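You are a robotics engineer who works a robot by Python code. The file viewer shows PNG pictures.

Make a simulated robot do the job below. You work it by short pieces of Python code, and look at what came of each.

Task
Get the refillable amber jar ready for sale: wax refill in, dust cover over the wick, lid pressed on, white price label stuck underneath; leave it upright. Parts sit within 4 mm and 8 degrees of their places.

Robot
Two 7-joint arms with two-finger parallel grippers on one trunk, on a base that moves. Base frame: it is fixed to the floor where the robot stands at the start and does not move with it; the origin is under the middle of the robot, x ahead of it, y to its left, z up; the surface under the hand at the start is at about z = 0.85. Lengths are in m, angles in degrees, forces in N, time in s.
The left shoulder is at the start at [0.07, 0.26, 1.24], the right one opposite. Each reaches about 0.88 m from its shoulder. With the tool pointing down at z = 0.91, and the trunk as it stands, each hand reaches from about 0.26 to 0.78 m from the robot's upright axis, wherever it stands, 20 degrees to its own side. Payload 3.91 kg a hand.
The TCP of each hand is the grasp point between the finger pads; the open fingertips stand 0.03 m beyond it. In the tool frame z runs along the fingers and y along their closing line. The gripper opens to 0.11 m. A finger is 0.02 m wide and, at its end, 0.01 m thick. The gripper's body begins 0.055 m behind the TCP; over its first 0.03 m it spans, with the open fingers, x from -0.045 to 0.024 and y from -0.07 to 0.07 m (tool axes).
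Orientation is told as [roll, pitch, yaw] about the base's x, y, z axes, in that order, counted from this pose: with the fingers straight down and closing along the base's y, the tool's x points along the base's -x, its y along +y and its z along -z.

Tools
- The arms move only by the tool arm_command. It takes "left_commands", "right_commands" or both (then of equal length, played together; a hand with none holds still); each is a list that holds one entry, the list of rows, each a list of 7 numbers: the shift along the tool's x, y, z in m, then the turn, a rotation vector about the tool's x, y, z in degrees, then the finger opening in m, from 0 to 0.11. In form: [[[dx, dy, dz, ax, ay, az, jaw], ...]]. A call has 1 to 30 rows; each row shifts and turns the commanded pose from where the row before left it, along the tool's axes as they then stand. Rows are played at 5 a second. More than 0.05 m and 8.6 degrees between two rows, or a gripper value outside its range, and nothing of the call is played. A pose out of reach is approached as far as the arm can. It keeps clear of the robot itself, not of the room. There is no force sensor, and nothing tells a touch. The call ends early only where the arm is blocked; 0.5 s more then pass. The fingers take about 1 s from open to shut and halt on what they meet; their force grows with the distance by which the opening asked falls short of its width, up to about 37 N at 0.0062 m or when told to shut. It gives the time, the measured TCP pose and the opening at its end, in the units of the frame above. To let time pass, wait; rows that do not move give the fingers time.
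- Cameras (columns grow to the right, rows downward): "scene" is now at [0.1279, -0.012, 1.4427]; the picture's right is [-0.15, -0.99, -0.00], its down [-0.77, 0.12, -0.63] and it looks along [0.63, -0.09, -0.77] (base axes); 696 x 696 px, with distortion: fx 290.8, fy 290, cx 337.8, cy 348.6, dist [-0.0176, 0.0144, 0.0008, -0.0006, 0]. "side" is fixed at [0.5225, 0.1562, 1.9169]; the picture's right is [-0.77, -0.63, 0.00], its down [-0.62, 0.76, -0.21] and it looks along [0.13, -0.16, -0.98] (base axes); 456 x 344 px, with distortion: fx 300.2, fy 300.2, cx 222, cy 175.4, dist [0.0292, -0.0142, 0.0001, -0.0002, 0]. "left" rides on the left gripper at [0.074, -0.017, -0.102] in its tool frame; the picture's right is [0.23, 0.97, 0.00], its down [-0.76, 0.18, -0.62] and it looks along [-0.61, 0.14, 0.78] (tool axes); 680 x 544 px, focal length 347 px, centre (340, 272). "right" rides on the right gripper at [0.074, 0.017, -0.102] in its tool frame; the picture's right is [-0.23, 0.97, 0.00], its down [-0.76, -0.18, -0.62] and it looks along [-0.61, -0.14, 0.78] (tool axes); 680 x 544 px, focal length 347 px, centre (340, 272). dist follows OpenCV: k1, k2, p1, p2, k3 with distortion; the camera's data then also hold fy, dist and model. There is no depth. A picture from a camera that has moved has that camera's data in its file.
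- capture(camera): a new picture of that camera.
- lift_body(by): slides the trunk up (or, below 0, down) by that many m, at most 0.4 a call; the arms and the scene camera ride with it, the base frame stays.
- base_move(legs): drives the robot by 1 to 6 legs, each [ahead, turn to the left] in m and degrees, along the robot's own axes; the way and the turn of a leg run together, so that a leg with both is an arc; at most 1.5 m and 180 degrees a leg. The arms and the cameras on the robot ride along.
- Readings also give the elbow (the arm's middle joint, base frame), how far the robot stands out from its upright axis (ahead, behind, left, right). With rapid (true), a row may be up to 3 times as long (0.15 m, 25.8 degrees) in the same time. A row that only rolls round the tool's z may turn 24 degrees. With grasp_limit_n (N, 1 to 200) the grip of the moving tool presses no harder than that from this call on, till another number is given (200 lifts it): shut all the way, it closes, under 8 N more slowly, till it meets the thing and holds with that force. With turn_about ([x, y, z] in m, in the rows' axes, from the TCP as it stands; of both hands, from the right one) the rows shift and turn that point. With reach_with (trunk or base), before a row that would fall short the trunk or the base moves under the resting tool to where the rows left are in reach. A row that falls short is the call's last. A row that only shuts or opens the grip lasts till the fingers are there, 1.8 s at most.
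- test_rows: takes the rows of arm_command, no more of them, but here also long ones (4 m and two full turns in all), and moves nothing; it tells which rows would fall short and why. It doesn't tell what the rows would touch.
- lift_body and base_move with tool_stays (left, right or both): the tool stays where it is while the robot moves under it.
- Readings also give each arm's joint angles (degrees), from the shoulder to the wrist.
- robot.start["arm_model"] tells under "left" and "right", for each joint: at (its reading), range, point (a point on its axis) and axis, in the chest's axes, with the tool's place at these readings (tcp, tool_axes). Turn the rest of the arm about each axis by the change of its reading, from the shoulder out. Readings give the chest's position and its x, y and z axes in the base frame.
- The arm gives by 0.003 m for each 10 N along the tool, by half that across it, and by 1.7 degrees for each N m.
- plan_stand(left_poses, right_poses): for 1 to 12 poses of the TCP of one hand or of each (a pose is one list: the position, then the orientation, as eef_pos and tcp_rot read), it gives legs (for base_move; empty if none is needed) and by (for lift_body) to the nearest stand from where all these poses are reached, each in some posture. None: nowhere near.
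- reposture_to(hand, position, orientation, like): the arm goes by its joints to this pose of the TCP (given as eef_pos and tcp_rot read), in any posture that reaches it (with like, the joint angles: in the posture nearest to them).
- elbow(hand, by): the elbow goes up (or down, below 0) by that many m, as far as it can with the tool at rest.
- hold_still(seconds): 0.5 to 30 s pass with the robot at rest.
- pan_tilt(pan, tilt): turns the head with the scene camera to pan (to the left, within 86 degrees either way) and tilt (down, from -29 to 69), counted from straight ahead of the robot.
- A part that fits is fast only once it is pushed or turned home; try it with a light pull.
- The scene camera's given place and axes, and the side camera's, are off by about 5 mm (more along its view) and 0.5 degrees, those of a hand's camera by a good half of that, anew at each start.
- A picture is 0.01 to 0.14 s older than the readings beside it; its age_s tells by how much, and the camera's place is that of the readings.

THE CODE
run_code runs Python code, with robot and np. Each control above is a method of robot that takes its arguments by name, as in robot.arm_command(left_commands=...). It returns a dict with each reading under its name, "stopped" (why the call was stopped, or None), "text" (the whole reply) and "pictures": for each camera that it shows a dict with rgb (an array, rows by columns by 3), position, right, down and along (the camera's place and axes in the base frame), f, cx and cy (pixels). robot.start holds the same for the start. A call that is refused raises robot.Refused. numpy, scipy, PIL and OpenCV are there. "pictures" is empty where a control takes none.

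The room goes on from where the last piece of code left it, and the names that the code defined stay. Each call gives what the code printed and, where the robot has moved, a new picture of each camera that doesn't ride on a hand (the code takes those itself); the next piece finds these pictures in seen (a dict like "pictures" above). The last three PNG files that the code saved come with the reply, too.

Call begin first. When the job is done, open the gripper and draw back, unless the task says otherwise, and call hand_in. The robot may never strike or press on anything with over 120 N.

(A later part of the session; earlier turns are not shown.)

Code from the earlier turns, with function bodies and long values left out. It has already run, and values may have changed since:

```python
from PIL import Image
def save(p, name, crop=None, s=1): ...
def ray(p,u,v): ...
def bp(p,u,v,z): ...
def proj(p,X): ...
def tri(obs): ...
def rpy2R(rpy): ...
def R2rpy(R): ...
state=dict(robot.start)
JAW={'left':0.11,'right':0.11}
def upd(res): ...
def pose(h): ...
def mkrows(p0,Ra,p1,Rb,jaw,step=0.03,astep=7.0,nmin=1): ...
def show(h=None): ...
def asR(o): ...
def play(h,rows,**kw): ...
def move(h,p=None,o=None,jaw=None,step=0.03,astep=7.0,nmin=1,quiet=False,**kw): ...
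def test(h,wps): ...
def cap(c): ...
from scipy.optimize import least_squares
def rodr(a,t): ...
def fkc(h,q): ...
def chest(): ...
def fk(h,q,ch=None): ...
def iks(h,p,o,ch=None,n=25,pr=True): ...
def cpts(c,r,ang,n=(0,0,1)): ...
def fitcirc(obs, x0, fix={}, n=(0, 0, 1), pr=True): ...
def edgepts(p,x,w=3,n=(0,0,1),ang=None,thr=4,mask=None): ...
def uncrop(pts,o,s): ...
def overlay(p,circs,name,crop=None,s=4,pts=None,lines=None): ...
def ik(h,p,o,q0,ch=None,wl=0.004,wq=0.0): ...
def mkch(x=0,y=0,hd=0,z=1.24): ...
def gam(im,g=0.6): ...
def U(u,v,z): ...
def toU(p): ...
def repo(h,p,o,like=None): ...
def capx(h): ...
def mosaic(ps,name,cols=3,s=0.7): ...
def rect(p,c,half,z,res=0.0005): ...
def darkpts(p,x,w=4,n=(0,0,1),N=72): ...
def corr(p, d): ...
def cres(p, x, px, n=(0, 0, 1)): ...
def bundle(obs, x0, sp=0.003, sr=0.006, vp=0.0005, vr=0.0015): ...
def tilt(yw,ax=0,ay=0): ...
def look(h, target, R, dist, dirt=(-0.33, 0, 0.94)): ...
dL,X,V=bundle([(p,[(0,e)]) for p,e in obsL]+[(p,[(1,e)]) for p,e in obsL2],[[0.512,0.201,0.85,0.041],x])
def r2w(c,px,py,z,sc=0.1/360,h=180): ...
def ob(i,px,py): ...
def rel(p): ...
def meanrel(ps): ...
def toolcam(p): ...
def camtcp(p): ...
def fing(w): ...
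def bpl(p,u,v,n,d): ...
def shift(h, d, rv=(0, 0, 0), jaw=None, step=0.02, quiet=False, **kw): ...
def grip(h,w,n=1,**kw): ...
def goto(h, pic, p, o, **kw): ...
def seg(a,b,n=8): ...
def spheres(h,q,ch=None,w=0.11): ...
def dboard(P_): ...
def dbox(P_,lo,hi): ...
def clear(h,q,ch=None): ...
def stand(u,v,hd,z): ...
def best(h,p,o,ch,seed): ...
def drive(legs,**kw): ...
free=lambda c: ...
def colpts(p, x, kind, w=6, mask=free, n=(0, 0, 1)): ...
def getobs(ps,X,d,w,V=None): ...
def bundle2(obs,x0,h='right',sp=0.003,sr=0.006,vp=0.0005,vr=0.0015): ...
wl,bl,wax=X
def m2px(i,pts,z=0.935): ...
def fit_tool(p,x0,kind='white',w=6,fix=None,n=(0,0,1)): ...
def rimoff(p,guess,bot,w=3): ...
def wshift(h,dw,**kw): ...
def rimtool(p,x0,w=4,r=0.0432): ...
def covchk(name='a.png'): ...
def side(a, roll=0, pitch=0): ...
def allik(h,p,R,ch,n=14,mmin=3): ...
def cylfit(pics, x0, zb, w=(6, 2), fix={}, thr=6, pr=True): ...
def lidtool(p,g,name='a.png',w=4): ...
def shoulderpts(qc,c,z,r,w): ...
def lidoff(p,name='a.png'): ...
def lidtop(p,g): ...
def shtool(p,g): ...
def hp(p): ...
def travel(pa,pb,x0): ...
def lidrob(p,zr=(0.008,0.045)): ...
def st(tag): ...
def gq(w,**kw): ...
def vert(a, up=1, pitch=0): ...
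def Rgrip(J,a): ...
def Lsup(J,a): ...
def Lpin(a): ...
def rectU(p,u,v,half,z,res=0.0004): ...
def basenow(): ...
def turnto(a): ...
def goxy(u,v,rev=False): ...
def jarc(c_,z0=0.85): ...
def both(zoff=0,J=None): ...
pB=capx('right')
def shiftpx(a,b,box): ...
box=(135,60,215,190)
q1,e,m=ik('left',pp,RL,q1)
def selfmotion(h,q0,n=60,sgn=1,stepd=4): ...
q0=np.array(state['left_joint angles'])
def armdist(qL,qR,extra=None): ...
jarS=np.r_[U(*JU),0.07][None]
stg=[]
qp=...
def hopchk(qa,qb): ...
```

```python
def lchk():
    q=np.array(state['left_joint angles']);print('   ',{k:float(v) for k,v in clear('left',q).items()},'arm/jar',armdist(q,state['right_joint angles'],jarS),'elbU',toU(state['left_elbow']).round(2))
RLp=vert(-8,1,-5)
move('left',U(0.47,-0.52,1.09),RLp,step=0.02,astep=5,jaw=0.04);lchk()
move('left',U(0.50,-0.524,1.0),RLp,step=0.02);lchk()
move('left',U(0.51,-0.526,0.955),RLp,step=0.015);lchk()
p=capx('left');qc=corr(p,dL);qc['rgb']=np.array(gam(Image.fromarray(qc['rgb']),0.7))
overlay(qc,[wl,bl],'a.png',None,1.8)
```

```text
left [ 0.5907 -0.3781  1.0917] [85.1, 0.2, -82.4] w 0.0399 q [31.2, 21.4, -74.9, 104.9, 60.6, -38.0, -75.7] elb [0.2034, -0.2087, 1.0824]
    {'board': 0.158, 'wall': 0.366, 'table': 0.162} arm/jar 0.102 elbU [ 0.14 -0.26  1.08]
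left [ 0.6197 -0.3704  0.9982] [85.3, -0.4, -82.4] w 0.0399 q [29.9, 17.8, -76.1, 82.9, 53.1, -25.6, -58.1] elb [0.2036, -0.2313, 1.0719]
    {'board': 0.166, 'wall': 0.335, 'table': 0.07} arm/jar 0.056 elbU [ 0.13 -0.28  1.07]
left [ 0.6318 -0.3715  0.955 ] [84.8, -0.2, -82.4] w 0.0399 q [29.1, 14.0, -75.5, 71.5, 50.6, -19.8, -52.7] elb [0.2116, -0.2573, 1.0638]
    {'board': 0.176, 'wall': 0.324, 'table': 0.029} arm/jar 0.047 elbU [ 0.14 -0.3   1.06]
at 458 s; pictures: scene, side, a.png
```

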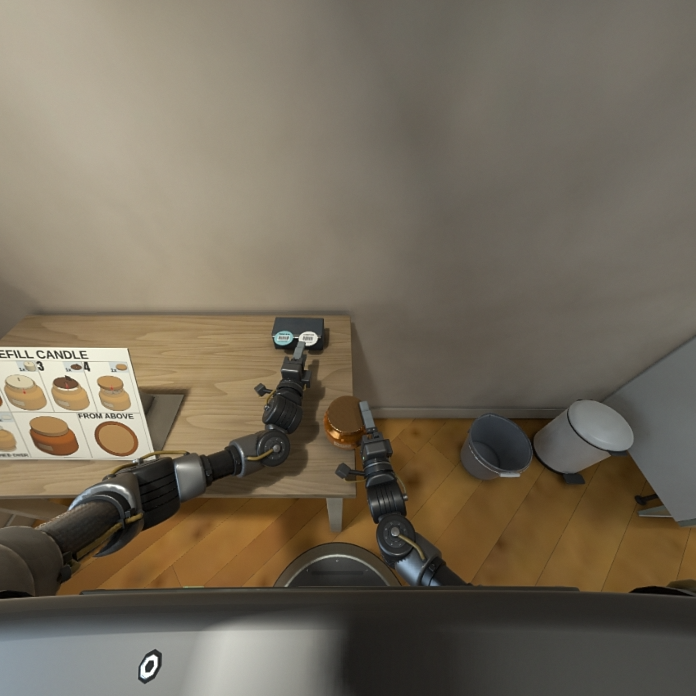

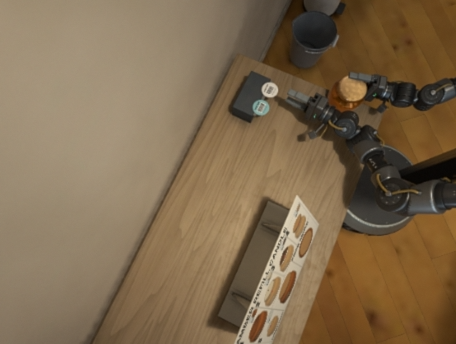

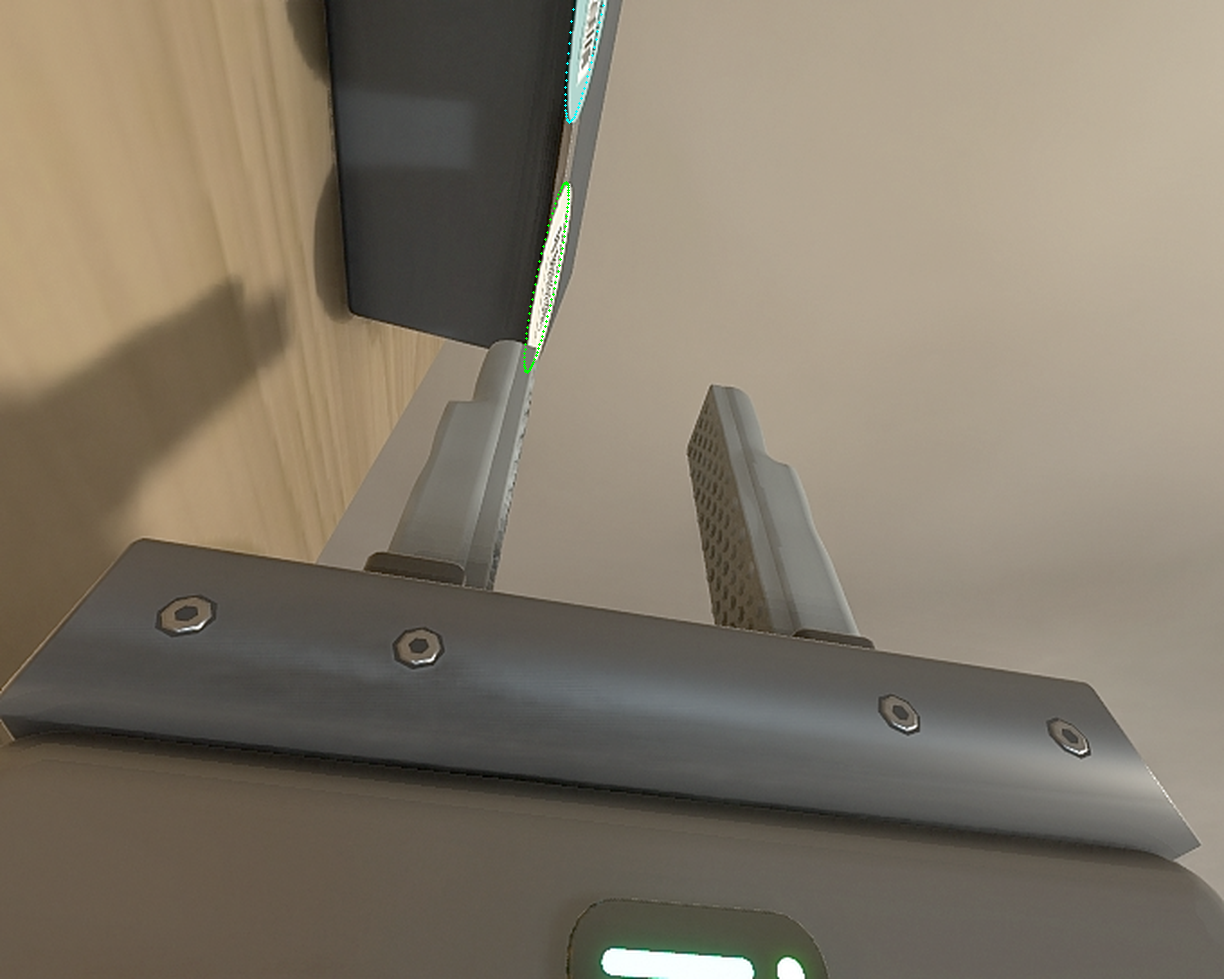

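```python
qt=toolcam(p)
print(bpl(qt,133/1.8,540/1.8,[0,0,1],-0.055),bpl(qt,1085/1.8,682/1.8,[0,0,1],-0.055),bpl(qt,1198/1.8,845/1.8,[1,0,0],0.024))
print('front face',toU(bp(qc,350/1.8,314/1.8,0.85)),toU(bp(qc,326/1.8,5/1.8,0.85)))
RLp=vert(-7,1,-2.5);tip=wl[:3]+[0,0,0.0008]-RLp[:,2]*0.0015
JAW['left']=0.02
move('left',tip-RLp[:,2]*0.075,RLp,step=0.008);lchk()
p=capx('left');goto('left',p,tip-RLp[:,2]*0.042,RLp,step=0.005)
def lview(name='a.png',circ=None,crop=(220,60,460,300),s=5):
    p=capx('left');qc=corr(p,dL);qc['rgb']=np.array(gam(Image.fromarray(qc['rgb']),0.7));t,R=camtcp(p)
    print('label in tool',R.T@(wl[:3]-t),'tcp',toU(t),R2rpy(R))
    overlay(qc,[wl] if circ is None else circ,name,crop,s);return p
p=lview()
```

```text
[ 0.0225 -0.0538 -0.055 ] [ 0.0232  0.0515 -0.055 ] [ 0.024   0.0504 -0.0737]
front face [ 0.6261 -0.5849  0.85  ] [ 0.6291 -0.4881  0.85  ]
left [ 0.6513 -0.371   0.9294] [87.6, 0.3, -82.0] w 0.0201 q [29.5, 8.0, -74.3, 55.9, 50.4, -10.7, -47.0] elb [0.2256, -0.2916, 1.0611]
    {'board': 0.194, 'wall': 0.308, 'table': -0.002} arm/jar 0.03 elbU [ 0.14 -0.34  1.06]
left [ 0.6837 -0.3662  0.9278] [87.4, -0.2, -81.5] w 0.0201 q [32.4, 3.7, -71.7, 45.4, 47.0, -6.8, -42.9] elb [0.2481, -0.3153, 1.0724]
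label in tool [-0.0009 -0.0004  0.0433] tcp [ 0.562  -0.533   0.9271] [ 87.44    -0.1319 -81.4338]
at 465 s; pictures: scene, side, a.png
```

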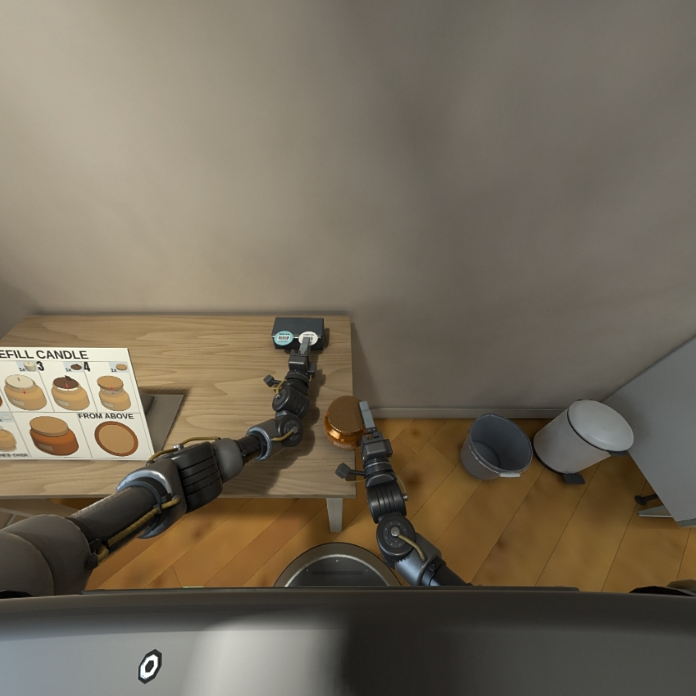

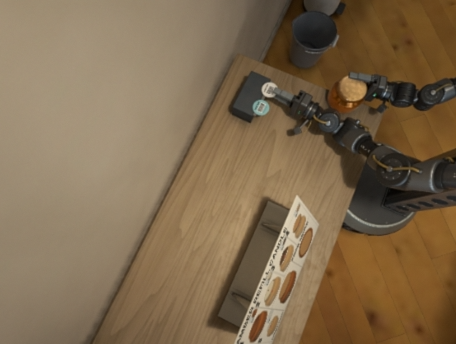

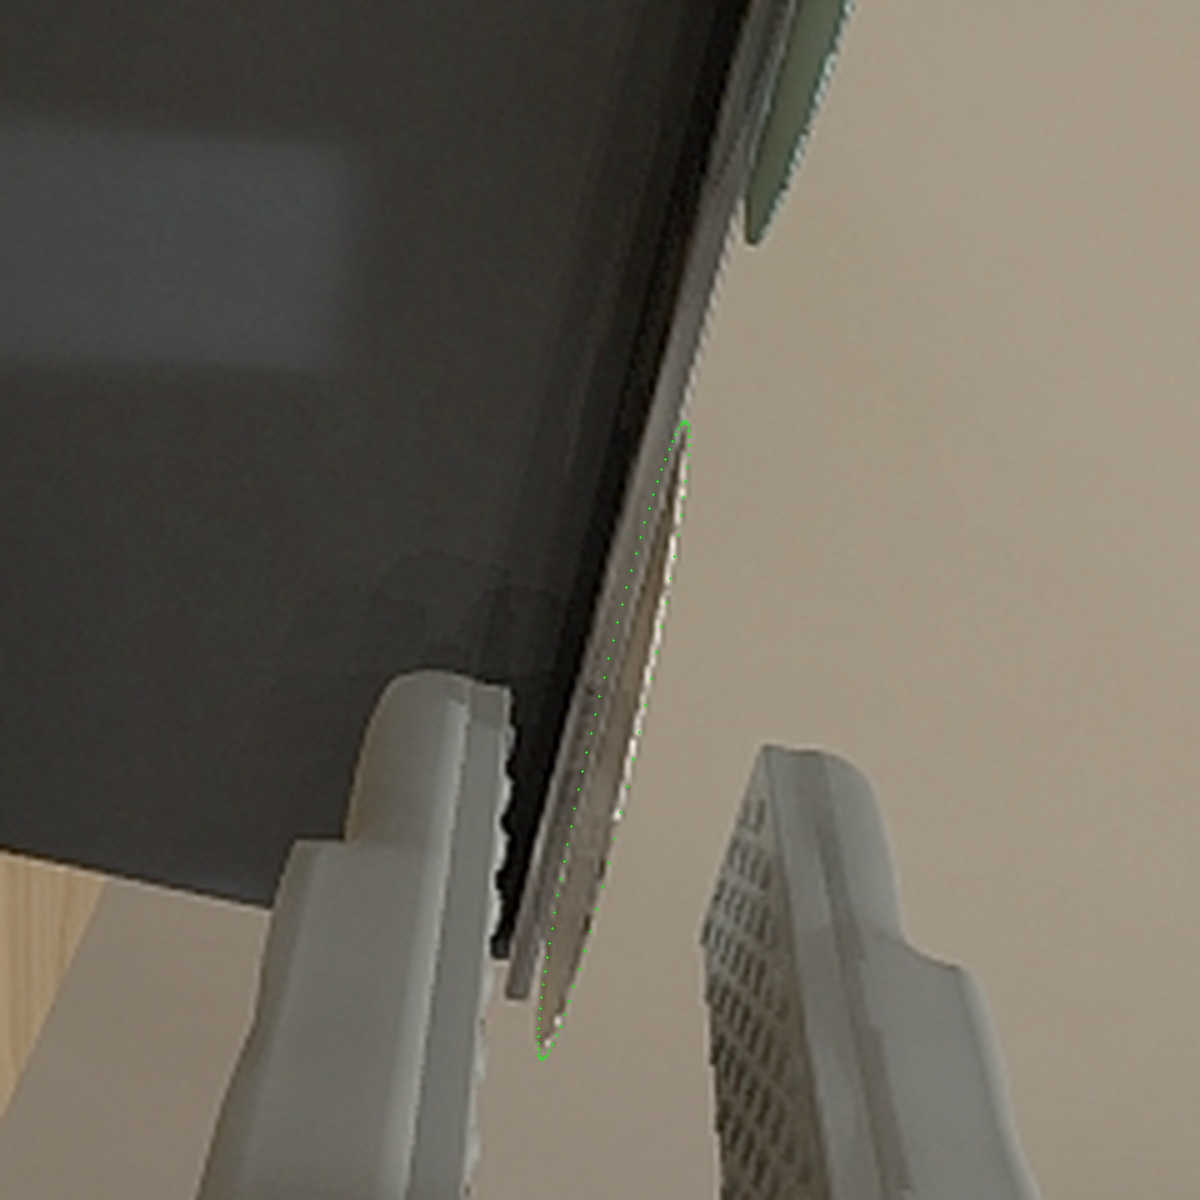

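```python
shift('left',[-0.0009,0,0.0115],step=0.003)
p=lview('b.png')
grip('left',0.008);grip('left',0.0,grasp_limit_n=15)
p=lview('c.png')
wshift('left',U(-0.002,0,0.010),step=0.001)
wshift('left',U(-0.03,0,0.02),step=0.006)
p=lview('a.png',crop=(120,0,520,350),s=3,circ=[wl,bl])
```

```text
left [ 0.696 -0.365  0.928] [87.4, -0.2, -81.5] w 0.0201 q [33.7, 1.5, -70.7, 40.5, 45.7, -4.8, -41.4] elb [0.2601, -0.327, 1.0755]
label in tool [ 0.0009 -0.0008  0.0314] tcp [ 0.5735 -0.5362  0.927 ] [ 87.5447  -0.1406 -81.3926]
left [ 0.6954 -0.3652  0.9279] [87.3, -0.2, -81.5] w 0.0081 q [33.7, 1.6, -70.7, 40.7, 45.7, -4.9, -41.4] elb [0.2587, -0.325, 1.0765]
left [ 0.6946 -0.3643  0.9278] [87.3, -0.1, -81.5] w 0.0 q [33.7, 1.6, -70.8, 40.9, 45.6, -5.1, -41.6] elb [0.2587, -0.325, 1.0765]
label in tool [ 0.0009 -0.0019  0.0315] tcp [ 0.5735 -0.5362  0.9282] [ 87.371   -0.0601 -81.398 ]
left [ 0.6929 -0.3654  0.9371] [87.2, 0.0, -81.4] w 0.0 q [33.5, 3.6, -71.2, 45.9, 45.8, -7.8, -43.4] elb [0.2564, -0.3136, 1.0765]
left [ 0.6632 -0.3742  0.9568] [87.2, 0.0, -81.3] w 0.0 q [30.9, 9.0, -73.0, 61.3, 49.2, -14.7, -50.2] elb [0.2299, -0.2849, 1.0661]
label in tool [ 0.0046 -0.0287  0.0645] tcp [ 0.5416 -0.5361  0.9566] [ 87.2509  -0.0315 -81.3894]
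at 476 s; pictures: scene, side, b.png, c.png, a.png
```

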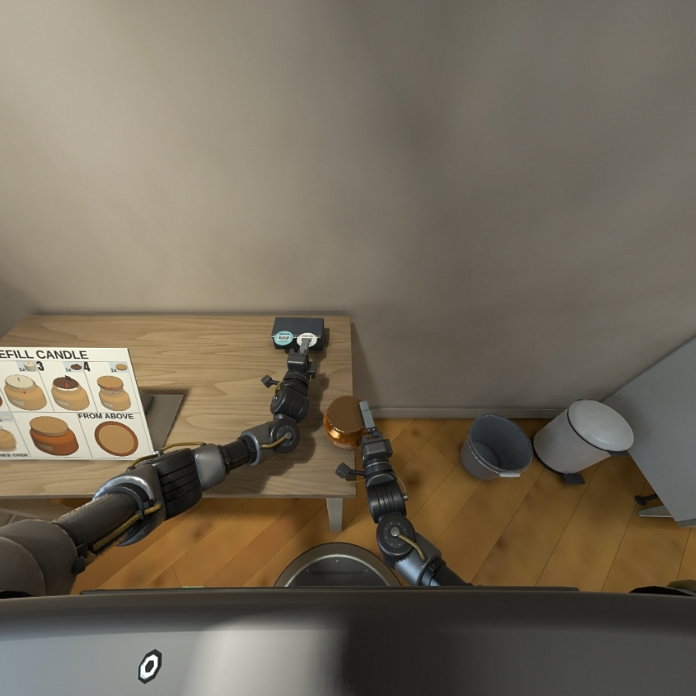

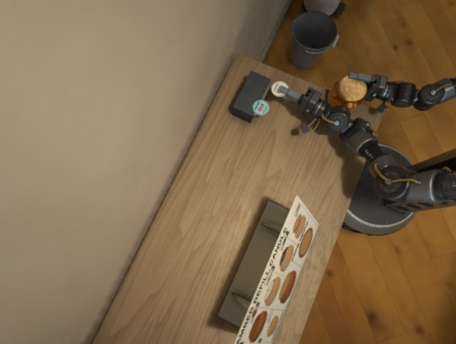

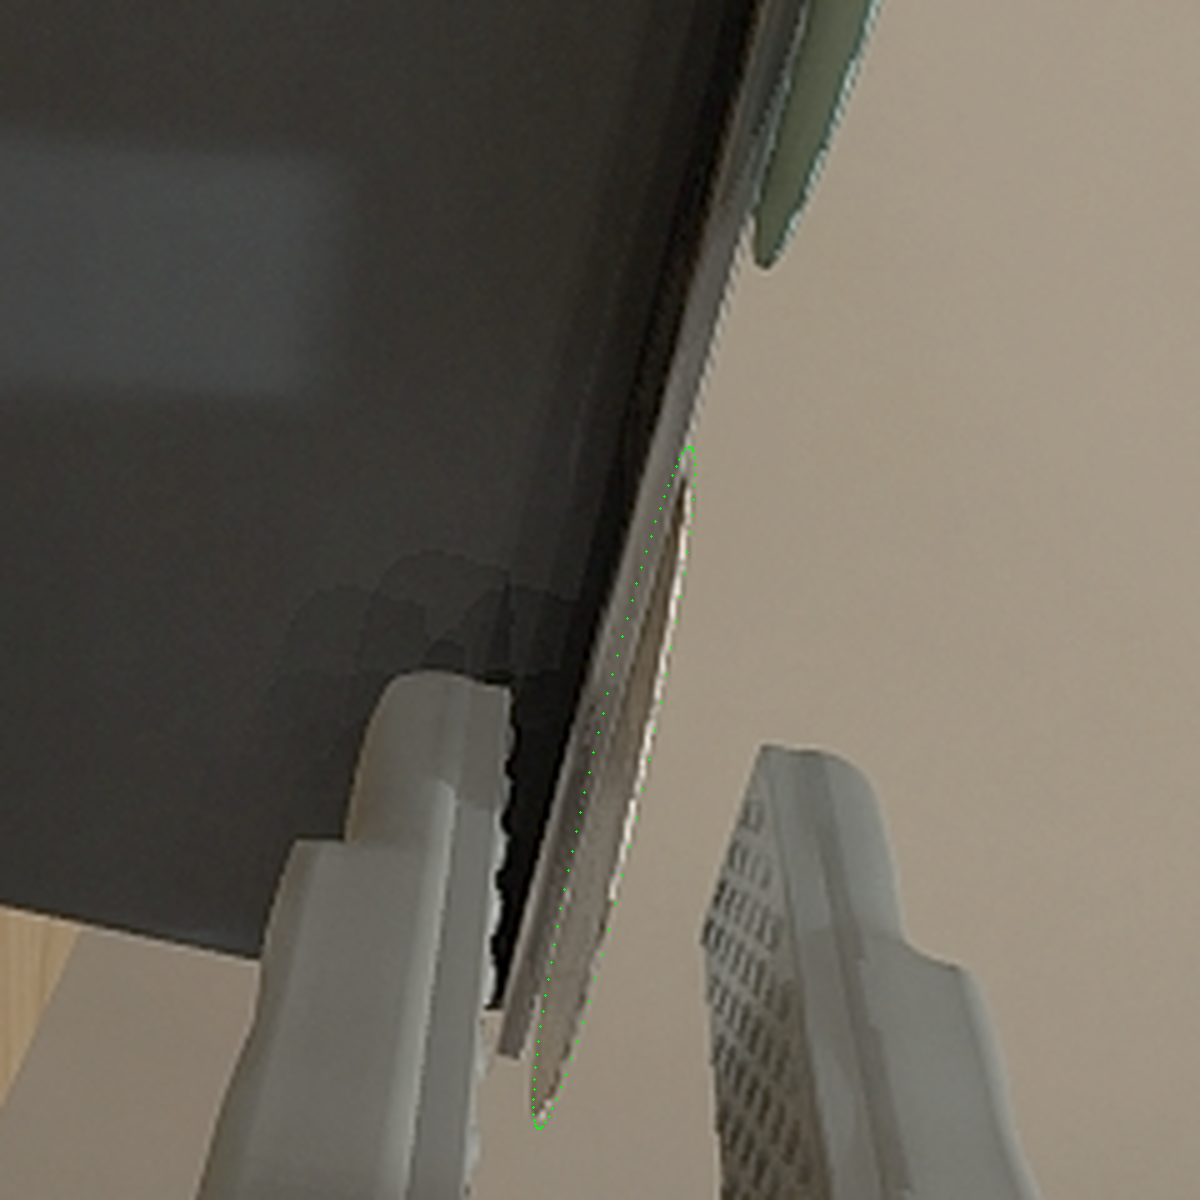

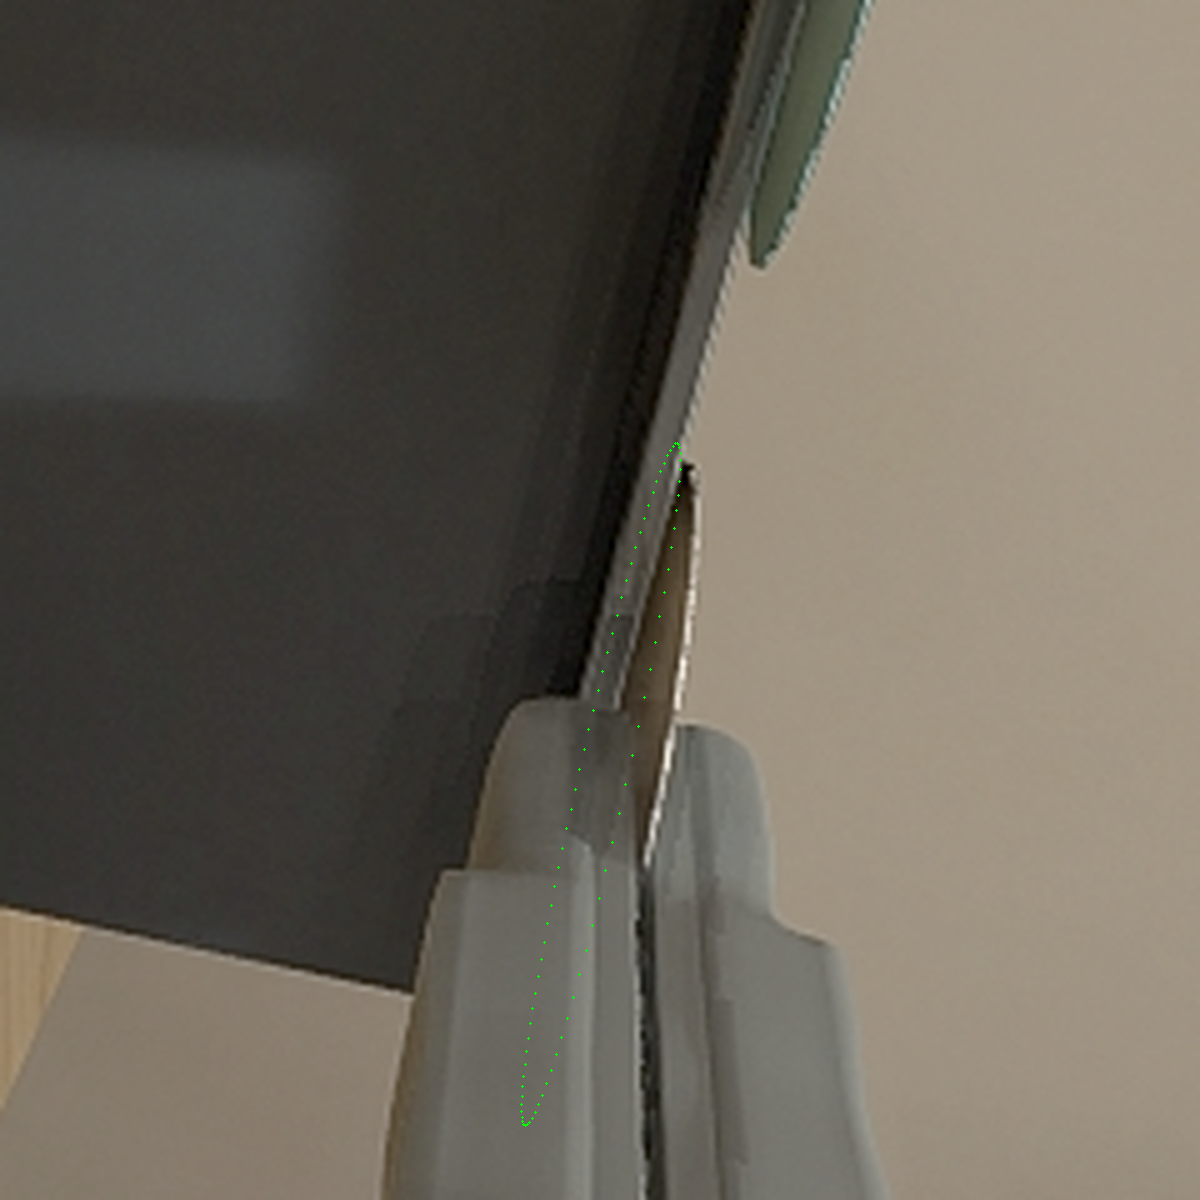

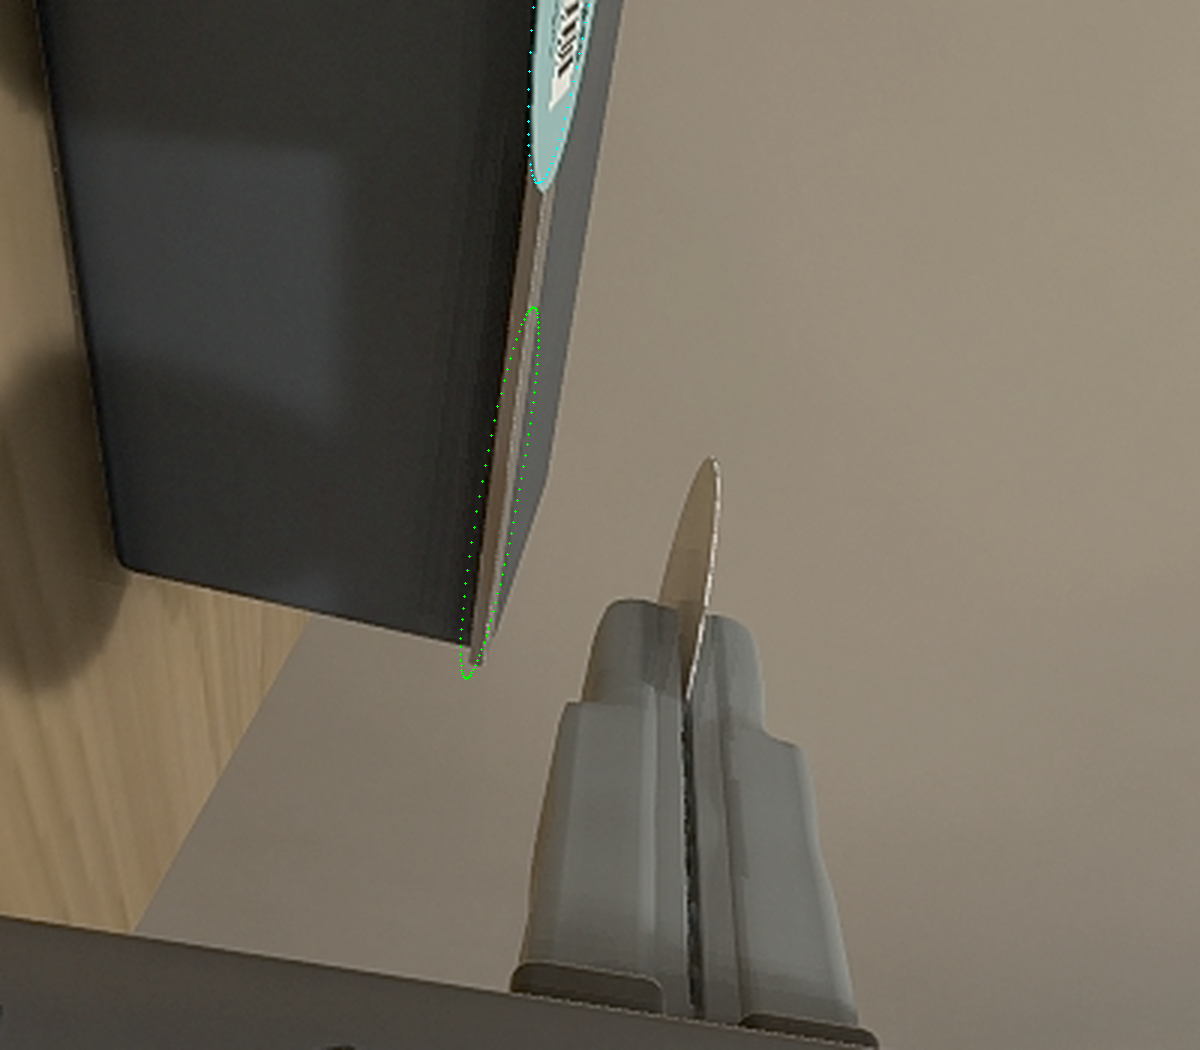

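```python
def labtool(p,g,y0,name='a.png',arc=None,crop=(250,100,450,300),s=5,w=(4,2)):
    qt=toolcam(p);x=np.array([g[0],y0,g[1],0.029]);ang=np.radians(np.arange(0,360,4) if arc is None else arc)
    for ww in w:
        e=edgepts(qt,x,ww,n=(0,1,0),ang=ang,thr=8)
        s_=least_squares(lambda y:cres2(qt,np.array([y[0],y0,y[1],0.029]),e,(0,1,0)),[x[0],x[2]],loss='soft_l1',f_scale=0.3,x_scale=0.001);x[0],x[2]=s_.x
    print('label tool',x,np.sqrt(np.mean(s_.fun**2)).round(2),len(e))
    qt['rgb']=np.array(gam(Image.fromarray(qt['rgb']),0.7))
    if name: overlay(qt,[np.r_[x,0,1,0]],name,crop,s,pts=e)
    return x
def cres2(p,x,px,n):
    C=proj(p,cpts(x[:3],x[3],np.linspace(0,2*np.pi,721),n));i=np.argmin(((px[:,None]-C[None,:-1])**2).sum(2),1);t=C[i+1]-C[i];t/=np.linalg.norm(t,axis=1)[:,None];d=px-C[i];return d[:,0]*t[:,1]-d[:,1]*t[:,0]
pL0=p
RLq=vert(-5,1,-4)
move('left',U(0.535,-0.535,0.945),RLq,step=0.008,quiet=True)
move('left',U(0.535,-0.535,0.911),RLq,step=0.008);lchk()
grip('left',0.0,grasp_limit_n=1)
p=capx('left');goto('left',p,U(0.562,-0.537,0.909),RLq,step=0.004)
p1=capx('left');print(toU(camtcp(p1)[0]))
shift('left',[0,0,0.577-toU(camtcp(p1)[0])[0]],step=0.0012)
p2=capx('left');print(toU(camtcp(p2)[0]))
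grip('left',0.0,grasp_limit_n=12)
shift('left',[0,0,-0.045],step=0.005)
p3=capx('left')
mosaic([np.array(gam(Image.fromarray(p['rgb'][110:300,270:410]))) for p in (pL0,p1,p2,p3)],'a.png',4,2.6)
```

```text
left [ 0.657  -0.3752  0.9095] [86.0, 0.0, -79.6] w 0.0 q [29.6, 3.8, -73.4, 47.8, 50.5, -9.7, -44.3] elb [0.2318, -0.32, 1.0633]
    {'board': 0.211, 'wall': 0.302, 'table': -0.019} arm/jar 0.015 elbU [ 0.14 -0.37  1.06]
left [ 0.657  -0.3749  0.9094] [85.9, 0.0, -79.6] w 0.0 q [29.6, 3.8, -73.4, 47.9, 50.5, -9.8, -44.4] elb [0.2318, -0.32, 1.0633]
left [ 0.6836 -0.3675  0.9082] [85.9, -0.1, -79.6] w 0.0 q [32.4, -0.1, -71.1, 37.6, 47.2, -5.5, -40.6] elb [0.2541, -0.3392, 1.0719]
[ 0.5618 -0.5358  0.9092]
left [ 0.6972 -0.3655  0.907 ] [85.8, -0.2, -79.8] w 0.0 q [34.4, -4.0, -69.0, 28.4, 45.3, -1.0, -37.9] elb [0.2733, -0.3617, 1.0851]
[ 0.575  -0.5388  0.9068]
left [ 0.6971 -0.3656  0.9071] [85.8, -0.1, -79.8] w 0.0 q [34.4, -4.0, -69.0, 28.3, 45.3, -1.0, -37.9] elb [0.2709, -0.357, 1.0851]
left [ 0.6568 -0.3729  0.9109] [86.3, 0.1, -79.5] w 0.0 q [29.3, 3.8, -72.5, 47.8, 50.4, -8.9, -44.9] elb [0.2319, -0.3165, 1.063]
at 492 s; pictures: scene, side, a.png
```

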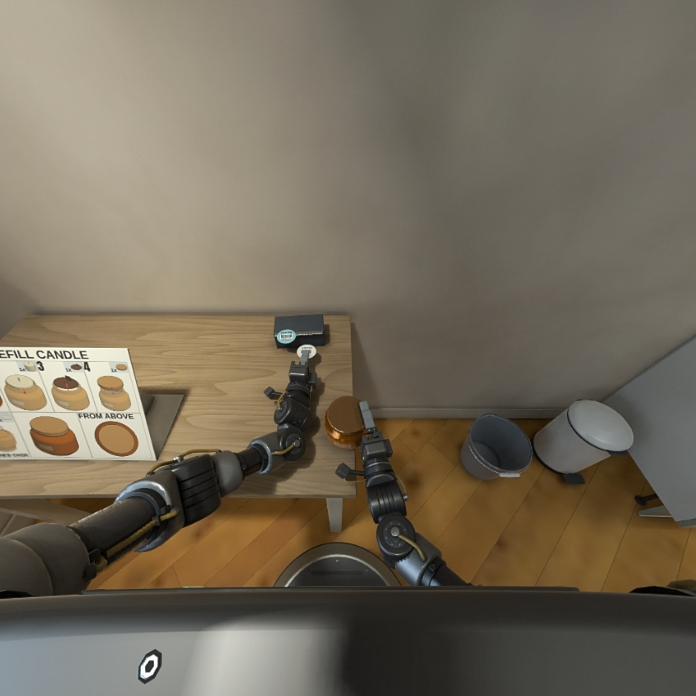

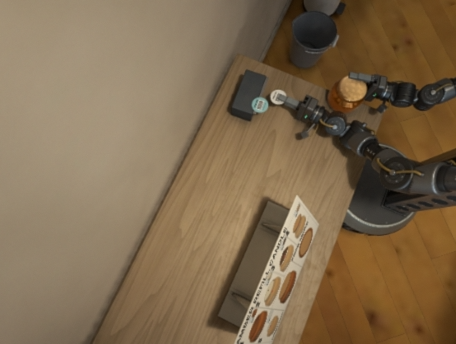

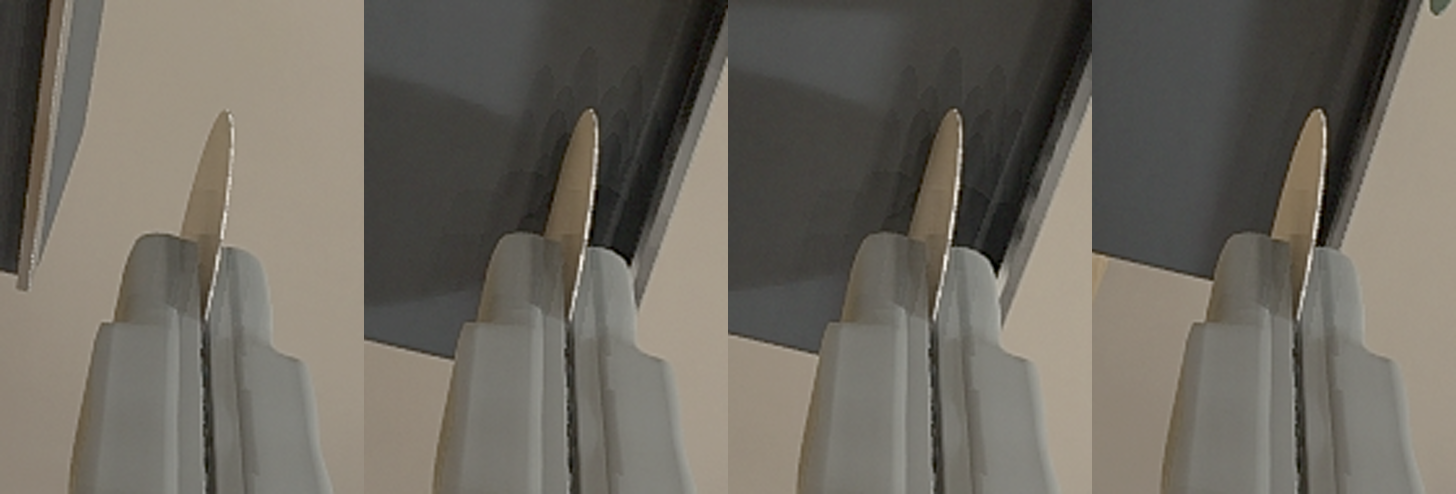

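```python
import inspect
print(JAW)
for h in ['left','right']:
    print(h,pose(h))
pl=capx('left'); pr=capx('right')
from PIL import Image
Image.fromarray(pl['rgb']).save('L.png'); Image.fromarray(pr['rgb']).save('R.png')
ps=robot.capture(camera='scene')['pictures']['scene']
Image.fromarray(ps['rgb']).save('S.png')
```

```text
{'left': 0.0, 'right': 0.075}
left (array([ 0.6568, -0.3729,  0.9109]), array([[-0.1822,  0.0638,  0.9812],
       [ 0.9833,  0.01  ,  0.182 ],
       [ 0.0017,  0.9979, -0.0645]]))
right (array([ 0.5129, -0.5826,  0.8967]), array([[-0.4368,  0.    ,  0.8996],
       [ 0.8996,  0.    ,  0.4368],
       [-0.    ,  1.    , -0.    ]]))
at 495 s; pictures: L.png, R.png, S.png
```

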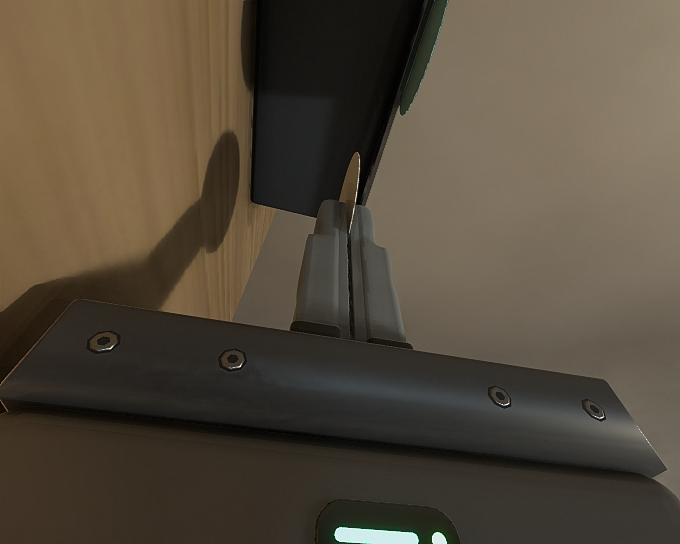

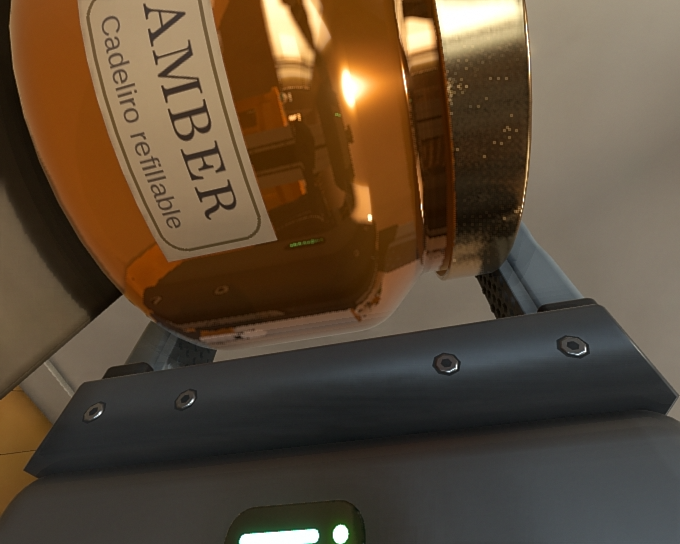

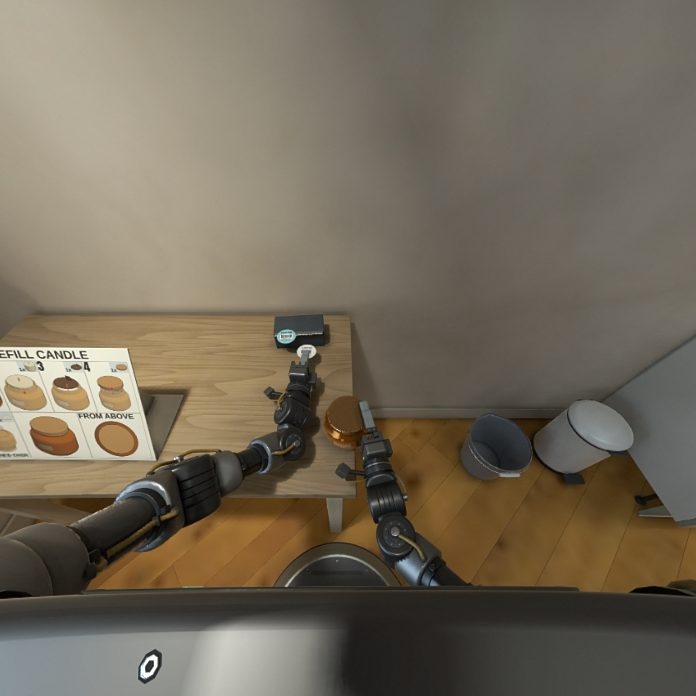

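```python
print(vert(-5,1,-4)); print(Lsup((0.38,-0.57),-50)); print(Rgrip((0.38,-0.57),40))
print(type(state), [k for k in state.keys()] if isinstance(state,dict) else None)
import dis
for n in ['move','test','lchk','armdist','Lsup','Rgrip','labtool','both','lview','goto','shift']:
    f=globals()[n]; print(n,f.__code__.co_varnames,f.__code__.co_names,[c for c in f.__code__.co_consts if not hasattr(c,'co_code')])
print(lchk())
```

```text
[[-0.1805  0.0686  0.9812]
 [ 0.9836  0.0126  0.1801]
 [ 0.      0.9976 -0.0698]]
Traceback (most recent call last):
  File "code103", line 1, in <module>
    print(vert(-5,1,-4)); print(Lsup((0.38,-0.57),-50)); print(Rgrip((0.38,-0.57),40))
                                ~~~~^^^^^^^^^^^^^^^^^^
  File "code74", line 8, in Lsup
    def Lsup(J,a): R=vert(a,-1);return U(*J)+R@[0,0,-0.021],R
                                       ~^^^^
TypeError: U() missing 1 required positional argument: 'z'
at 495 s; pictures: none, as the robot has not moved
```

```python
print(Lsup((0.38,-0.57,0.95),-50)); print(Rgrip((0.38,-0.57,0.95),40))
print(type(state), [k for k in state.keys()] if isinstance(state,dict) else None)
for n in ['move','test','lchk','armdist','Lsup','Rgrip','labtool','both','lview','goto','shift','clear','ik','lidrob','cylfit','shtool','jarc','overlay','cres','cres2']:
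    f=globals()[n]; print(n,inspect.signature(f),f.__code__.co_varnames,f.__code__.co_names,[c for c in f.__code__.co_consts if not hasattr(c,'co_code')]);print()
print(lchk())
```

```text
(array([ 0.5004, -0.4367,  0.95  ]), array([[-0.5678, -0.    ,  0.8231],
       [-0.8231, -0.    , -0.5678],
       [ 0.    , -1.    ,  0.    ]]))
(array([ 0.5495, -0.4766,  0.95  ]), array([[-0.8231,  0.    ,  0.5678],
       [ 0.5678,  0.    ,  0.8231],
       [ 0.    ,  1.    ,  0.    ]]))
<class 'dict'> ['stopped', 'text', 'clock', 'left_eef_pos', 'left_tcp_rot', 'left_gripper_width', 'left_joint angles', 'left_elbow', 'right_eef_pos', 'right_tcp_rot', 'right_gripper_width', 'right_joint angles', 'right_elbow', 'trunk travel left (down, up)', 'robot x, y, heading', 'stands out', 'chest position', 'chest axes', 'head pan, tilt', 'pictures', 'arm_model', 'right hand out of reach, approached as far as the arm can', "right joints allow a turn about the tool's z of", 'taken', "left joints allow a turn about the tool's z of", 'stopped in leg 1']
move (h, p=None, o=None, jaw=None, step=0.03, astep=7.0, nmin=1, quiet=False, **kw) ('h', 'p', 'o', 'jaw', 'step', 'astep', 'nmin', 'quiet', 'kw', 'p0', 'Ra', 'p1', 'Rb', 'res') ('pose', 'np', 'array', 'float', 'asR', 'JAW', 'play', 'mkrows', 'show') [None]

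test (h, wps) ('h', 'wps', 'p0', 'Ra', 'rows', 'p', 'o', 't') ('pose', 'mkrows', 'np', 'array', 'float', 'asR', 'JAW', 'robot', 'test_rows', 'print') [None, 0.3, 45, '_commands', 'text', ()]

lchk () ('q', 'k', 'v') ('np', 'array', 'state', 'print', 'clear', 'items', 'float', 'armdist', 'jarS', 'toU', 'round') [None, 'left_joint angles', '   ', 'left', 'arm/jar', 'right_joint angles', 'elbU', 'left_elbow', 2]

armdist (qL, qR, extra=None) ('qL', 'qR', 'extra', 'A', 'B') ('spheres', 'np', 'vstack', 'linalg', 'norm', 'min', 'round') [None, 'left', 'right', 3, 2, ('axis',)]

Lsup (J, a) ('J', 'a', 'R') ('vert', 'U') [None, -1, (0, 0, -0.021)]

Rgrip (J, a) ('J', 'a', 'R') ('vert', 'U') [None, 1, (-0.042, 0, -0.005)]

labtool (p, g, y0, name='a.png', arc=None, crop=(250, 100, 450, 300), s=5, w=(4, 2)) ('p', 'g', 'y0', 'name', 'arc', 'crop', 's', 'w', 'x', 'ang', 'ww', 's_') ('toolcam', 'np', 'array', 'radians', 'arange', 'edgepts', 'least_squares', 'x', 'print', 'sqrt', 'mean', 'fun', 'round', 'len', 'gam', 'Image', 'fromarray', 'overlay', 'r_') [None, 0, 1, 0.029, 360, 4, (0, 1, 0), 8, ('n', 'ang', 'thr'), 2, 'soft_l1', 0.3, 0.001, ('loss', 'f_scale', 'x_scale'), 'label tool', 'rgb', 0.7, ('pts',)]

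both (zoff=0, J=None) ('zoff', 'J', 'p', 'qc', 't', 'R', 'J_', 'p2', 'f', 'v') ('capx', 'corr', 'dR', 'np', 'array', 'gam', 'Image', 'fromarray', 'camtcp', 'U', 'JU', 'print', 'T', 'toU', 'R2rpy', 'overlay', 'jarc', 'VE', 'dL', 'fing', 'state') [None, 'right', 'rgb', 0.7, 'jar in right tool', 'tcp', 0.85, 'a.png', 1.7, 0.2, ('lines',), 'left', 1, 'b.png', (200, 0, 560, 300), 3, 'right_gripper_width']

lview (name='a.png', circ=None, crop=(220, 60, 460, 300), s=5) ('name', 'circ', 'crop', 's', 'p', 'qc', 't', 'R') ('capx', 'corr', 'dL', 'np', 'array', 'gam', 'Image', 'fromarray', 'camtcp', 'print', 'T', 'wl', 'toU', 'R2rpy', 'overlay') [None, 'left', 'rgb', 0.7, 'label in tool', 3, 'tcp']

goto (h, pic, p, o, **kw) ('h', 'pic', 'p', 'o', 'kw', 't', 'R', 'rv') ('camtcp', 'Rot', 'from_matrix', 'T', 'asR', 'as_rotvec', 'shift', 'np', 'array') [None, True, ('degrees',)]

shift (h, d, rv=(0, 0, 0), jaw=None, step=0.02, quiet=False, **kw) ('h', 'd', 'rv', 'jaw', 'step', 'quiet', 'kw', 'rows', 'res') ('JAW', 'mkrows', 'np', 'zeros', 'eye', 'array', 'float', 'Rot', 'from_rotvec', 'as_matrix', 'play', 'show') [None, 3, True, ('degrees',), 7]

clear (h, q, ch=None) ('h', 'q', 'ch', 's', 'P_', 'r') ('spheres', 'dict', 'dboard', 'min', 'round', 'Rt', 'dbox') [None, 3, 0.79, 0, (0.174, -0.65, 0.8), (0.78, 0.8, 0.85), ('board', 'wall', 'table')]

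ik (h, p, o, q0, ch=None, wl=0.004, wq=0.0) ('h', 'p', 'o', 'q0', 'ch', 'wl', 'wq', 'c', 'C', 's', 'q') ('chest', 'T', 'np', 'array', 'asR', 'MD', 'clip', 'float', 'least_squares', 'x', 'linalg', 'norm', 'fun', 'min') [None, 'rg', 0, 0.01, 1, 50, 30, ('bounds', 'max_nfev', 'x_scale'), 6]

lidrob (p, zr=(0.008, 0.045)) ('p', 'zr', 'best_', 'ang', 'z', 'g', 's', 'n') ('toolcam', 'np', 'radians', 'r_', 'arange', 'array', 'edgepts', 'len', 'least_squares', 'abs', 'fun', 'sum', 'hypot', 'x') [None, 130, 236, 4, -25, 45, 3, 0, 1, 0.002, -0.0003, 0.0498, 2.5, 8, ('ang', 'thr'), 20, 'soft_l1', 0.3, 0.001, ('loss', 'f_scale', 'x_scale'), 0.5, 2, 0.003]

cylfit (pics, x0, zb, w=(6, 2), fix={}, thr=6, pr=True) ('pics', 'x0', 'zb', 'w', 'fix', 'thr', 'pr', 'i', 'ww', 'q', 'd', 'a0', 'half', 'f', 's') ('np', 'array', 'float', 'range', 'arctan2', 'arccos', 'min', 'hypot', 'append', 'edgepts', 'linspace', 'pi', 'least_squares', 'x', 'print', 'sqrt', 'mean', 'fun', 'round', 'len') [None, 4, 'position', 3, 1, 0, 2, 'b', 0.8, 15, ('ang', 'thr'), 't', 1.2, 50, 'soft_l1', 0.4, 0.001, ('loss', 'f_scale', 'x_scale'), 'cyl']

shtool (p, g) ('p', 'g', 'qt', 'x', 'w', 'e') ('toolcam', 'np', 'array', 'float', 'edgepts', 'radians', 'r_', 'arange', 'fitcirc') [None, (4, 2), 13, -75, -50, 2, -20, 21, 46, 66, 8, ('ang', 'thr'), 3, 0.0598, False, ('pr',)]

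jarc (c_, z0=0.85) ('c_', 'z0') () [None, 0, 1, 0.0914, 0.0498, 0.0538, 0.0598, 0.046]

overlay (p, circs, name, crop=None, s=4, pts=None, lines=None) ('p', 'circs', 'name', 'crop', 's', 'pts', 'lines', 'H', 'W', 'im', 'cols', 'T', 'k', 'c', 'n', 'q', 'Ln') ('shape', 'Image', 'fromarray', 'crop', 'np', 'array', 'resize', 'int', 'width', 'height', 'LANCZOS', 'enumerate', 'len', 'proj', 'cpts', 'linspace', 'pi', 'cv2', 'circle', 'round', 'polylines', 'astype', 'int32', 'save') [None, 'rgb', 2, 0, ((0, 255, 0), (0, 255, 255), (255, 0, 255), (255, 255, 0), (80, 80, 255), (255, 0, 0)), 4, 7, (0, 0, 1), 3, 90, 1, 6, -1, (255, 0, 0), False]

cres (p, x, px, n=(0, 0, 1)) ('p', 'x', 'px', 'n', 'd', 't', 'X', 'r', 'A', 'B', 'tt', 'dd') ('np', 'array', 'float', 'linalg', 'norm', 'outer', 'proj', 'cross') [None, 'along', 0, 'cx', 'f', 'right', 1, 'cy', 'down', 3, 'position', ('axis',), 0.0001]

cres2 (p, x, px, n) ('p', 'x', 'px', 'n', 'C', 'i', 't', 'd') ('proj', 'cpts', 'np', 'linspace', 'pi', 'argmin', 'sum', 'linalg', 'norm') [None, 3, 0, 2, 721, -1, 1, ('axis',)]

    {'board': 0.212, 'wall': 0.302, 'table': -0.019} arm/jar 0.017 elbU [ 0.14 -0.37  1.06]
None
at 495 s; pictures: none, as the robot has not moved
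```

```python
from scipy.spatial.transform import Rotation as Rot, Slerp
def path(h,wps,q0=None,n=6,other=None,extra=None):
    q=np.array(state[h+'_joint angles'] if q0 is None else q0,float)
    qo=np.array(state[('right' if h=='left' else 'left')+'_joint angles'] if other is None else other,float)
    p0,R0=wps[0]
    for p1,R1 in wps[1:]:
        sl=Slerp([0,1],Rot.from_matrix([R0,R1]))
        for s_ in np.linspace(0,1,n+1)[1:]:
            r=ik(h,p0+(p1-p0)*s_,sl(s_).as_matrix(),q,wq=0.002)
            q=r[0]
            ad=armdist(q,qo,extra) if h=='left' else armdist(qo,q)
        print(np.round(toU(p1),3),np.round(q),np.round(r[1:],4),{k:float(v) for k,v in clear(h,q).items()},ad)
        p0,R0=p1,R1
    return q
print(jarS)
Rz=lambda a: Rot.from_euler('z',a,degrees=True).as_matrix()
p0,R0=pose('left')
A1=(U(0.505,-0.525,0.925),vert(-5,1,-4))
A2=(U(0.49,-0.47,1.03),vert(-15,1,0))
W=[(p0,R0),A1,A2]+[(A2[0],A2[1]@Rz(a)) for a in (45,90,135,180)]
W+=[(U(0.42,-0.47,1.0),vert(-35,-1)),(U(0.345,-0.53,0.99),vert(-50,-1))]
path('left',W,extra=jarS)
test('left',W[1:4])
```

```text
[[ 0.5027 -0.5392  0.8975  0.07  ]]
[ 0.505 -0.525  0.925] [ 27.   8. -74.  58.  54. -12. -49.] [ 0.007  30.2958] {'board': 0.201, 'wall': 0.328, 'table': -0.011} 0.026
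[ 0.49 -0.47  1.03] [ 30.  29. -77.  90.  49. -17. -53.] [ 0.0086 35.2062] {'board': 0.147, 'wall': 0.344, 'table': 0.088} 0.113
[ 0.49 -0.47  1.03] [ 36.  31. -86.  90.  52. -21. -91.] [ 0.009  32.1479] {'board': 0.134, 'wall': 0.334, 'table': 0.1} 0.136
[ 0.49 -0.47  1.03] [  42.   31.  -95.   89.   57.  -24. -133.] [ 0.0094 26.9951] {'board': 0.128, 'wall': 0.327, 'table': 0.101} 0.104
[ 0.49 -0.47  1.03] [  47.   31. -106.   87.   62.  -27. -172.] [0.0142 0.    ] {'board': 0.12, 'wall': 0.326, 'table': 0.1} 0.106
[ 0.49 -0.47  1.03] [  70.   18. -147.   73.   62.  -47. -172.] [0.0844 0.    ] {'board': 0.1, 'wall': 0.274, 'table': 0.079} 0.125
[ 0.42 -0.47  1.  ] [  55.   22. -147.   56.   79.  -14. -172.] [0.0915 0.    ] {'board': 0.04, 'wall': 0.334, 'table': 0.017} 0.132
[ 0.345 -0.53   0.99 ] [  48.   17. -147.   47.   84.    1. -172.] [0.1062 0.    ] {'board': 0.067, 'wall': 0.387, 'table': -0.014} 0.097
every row is in reach
at 498 s; pictures: scene, side
```

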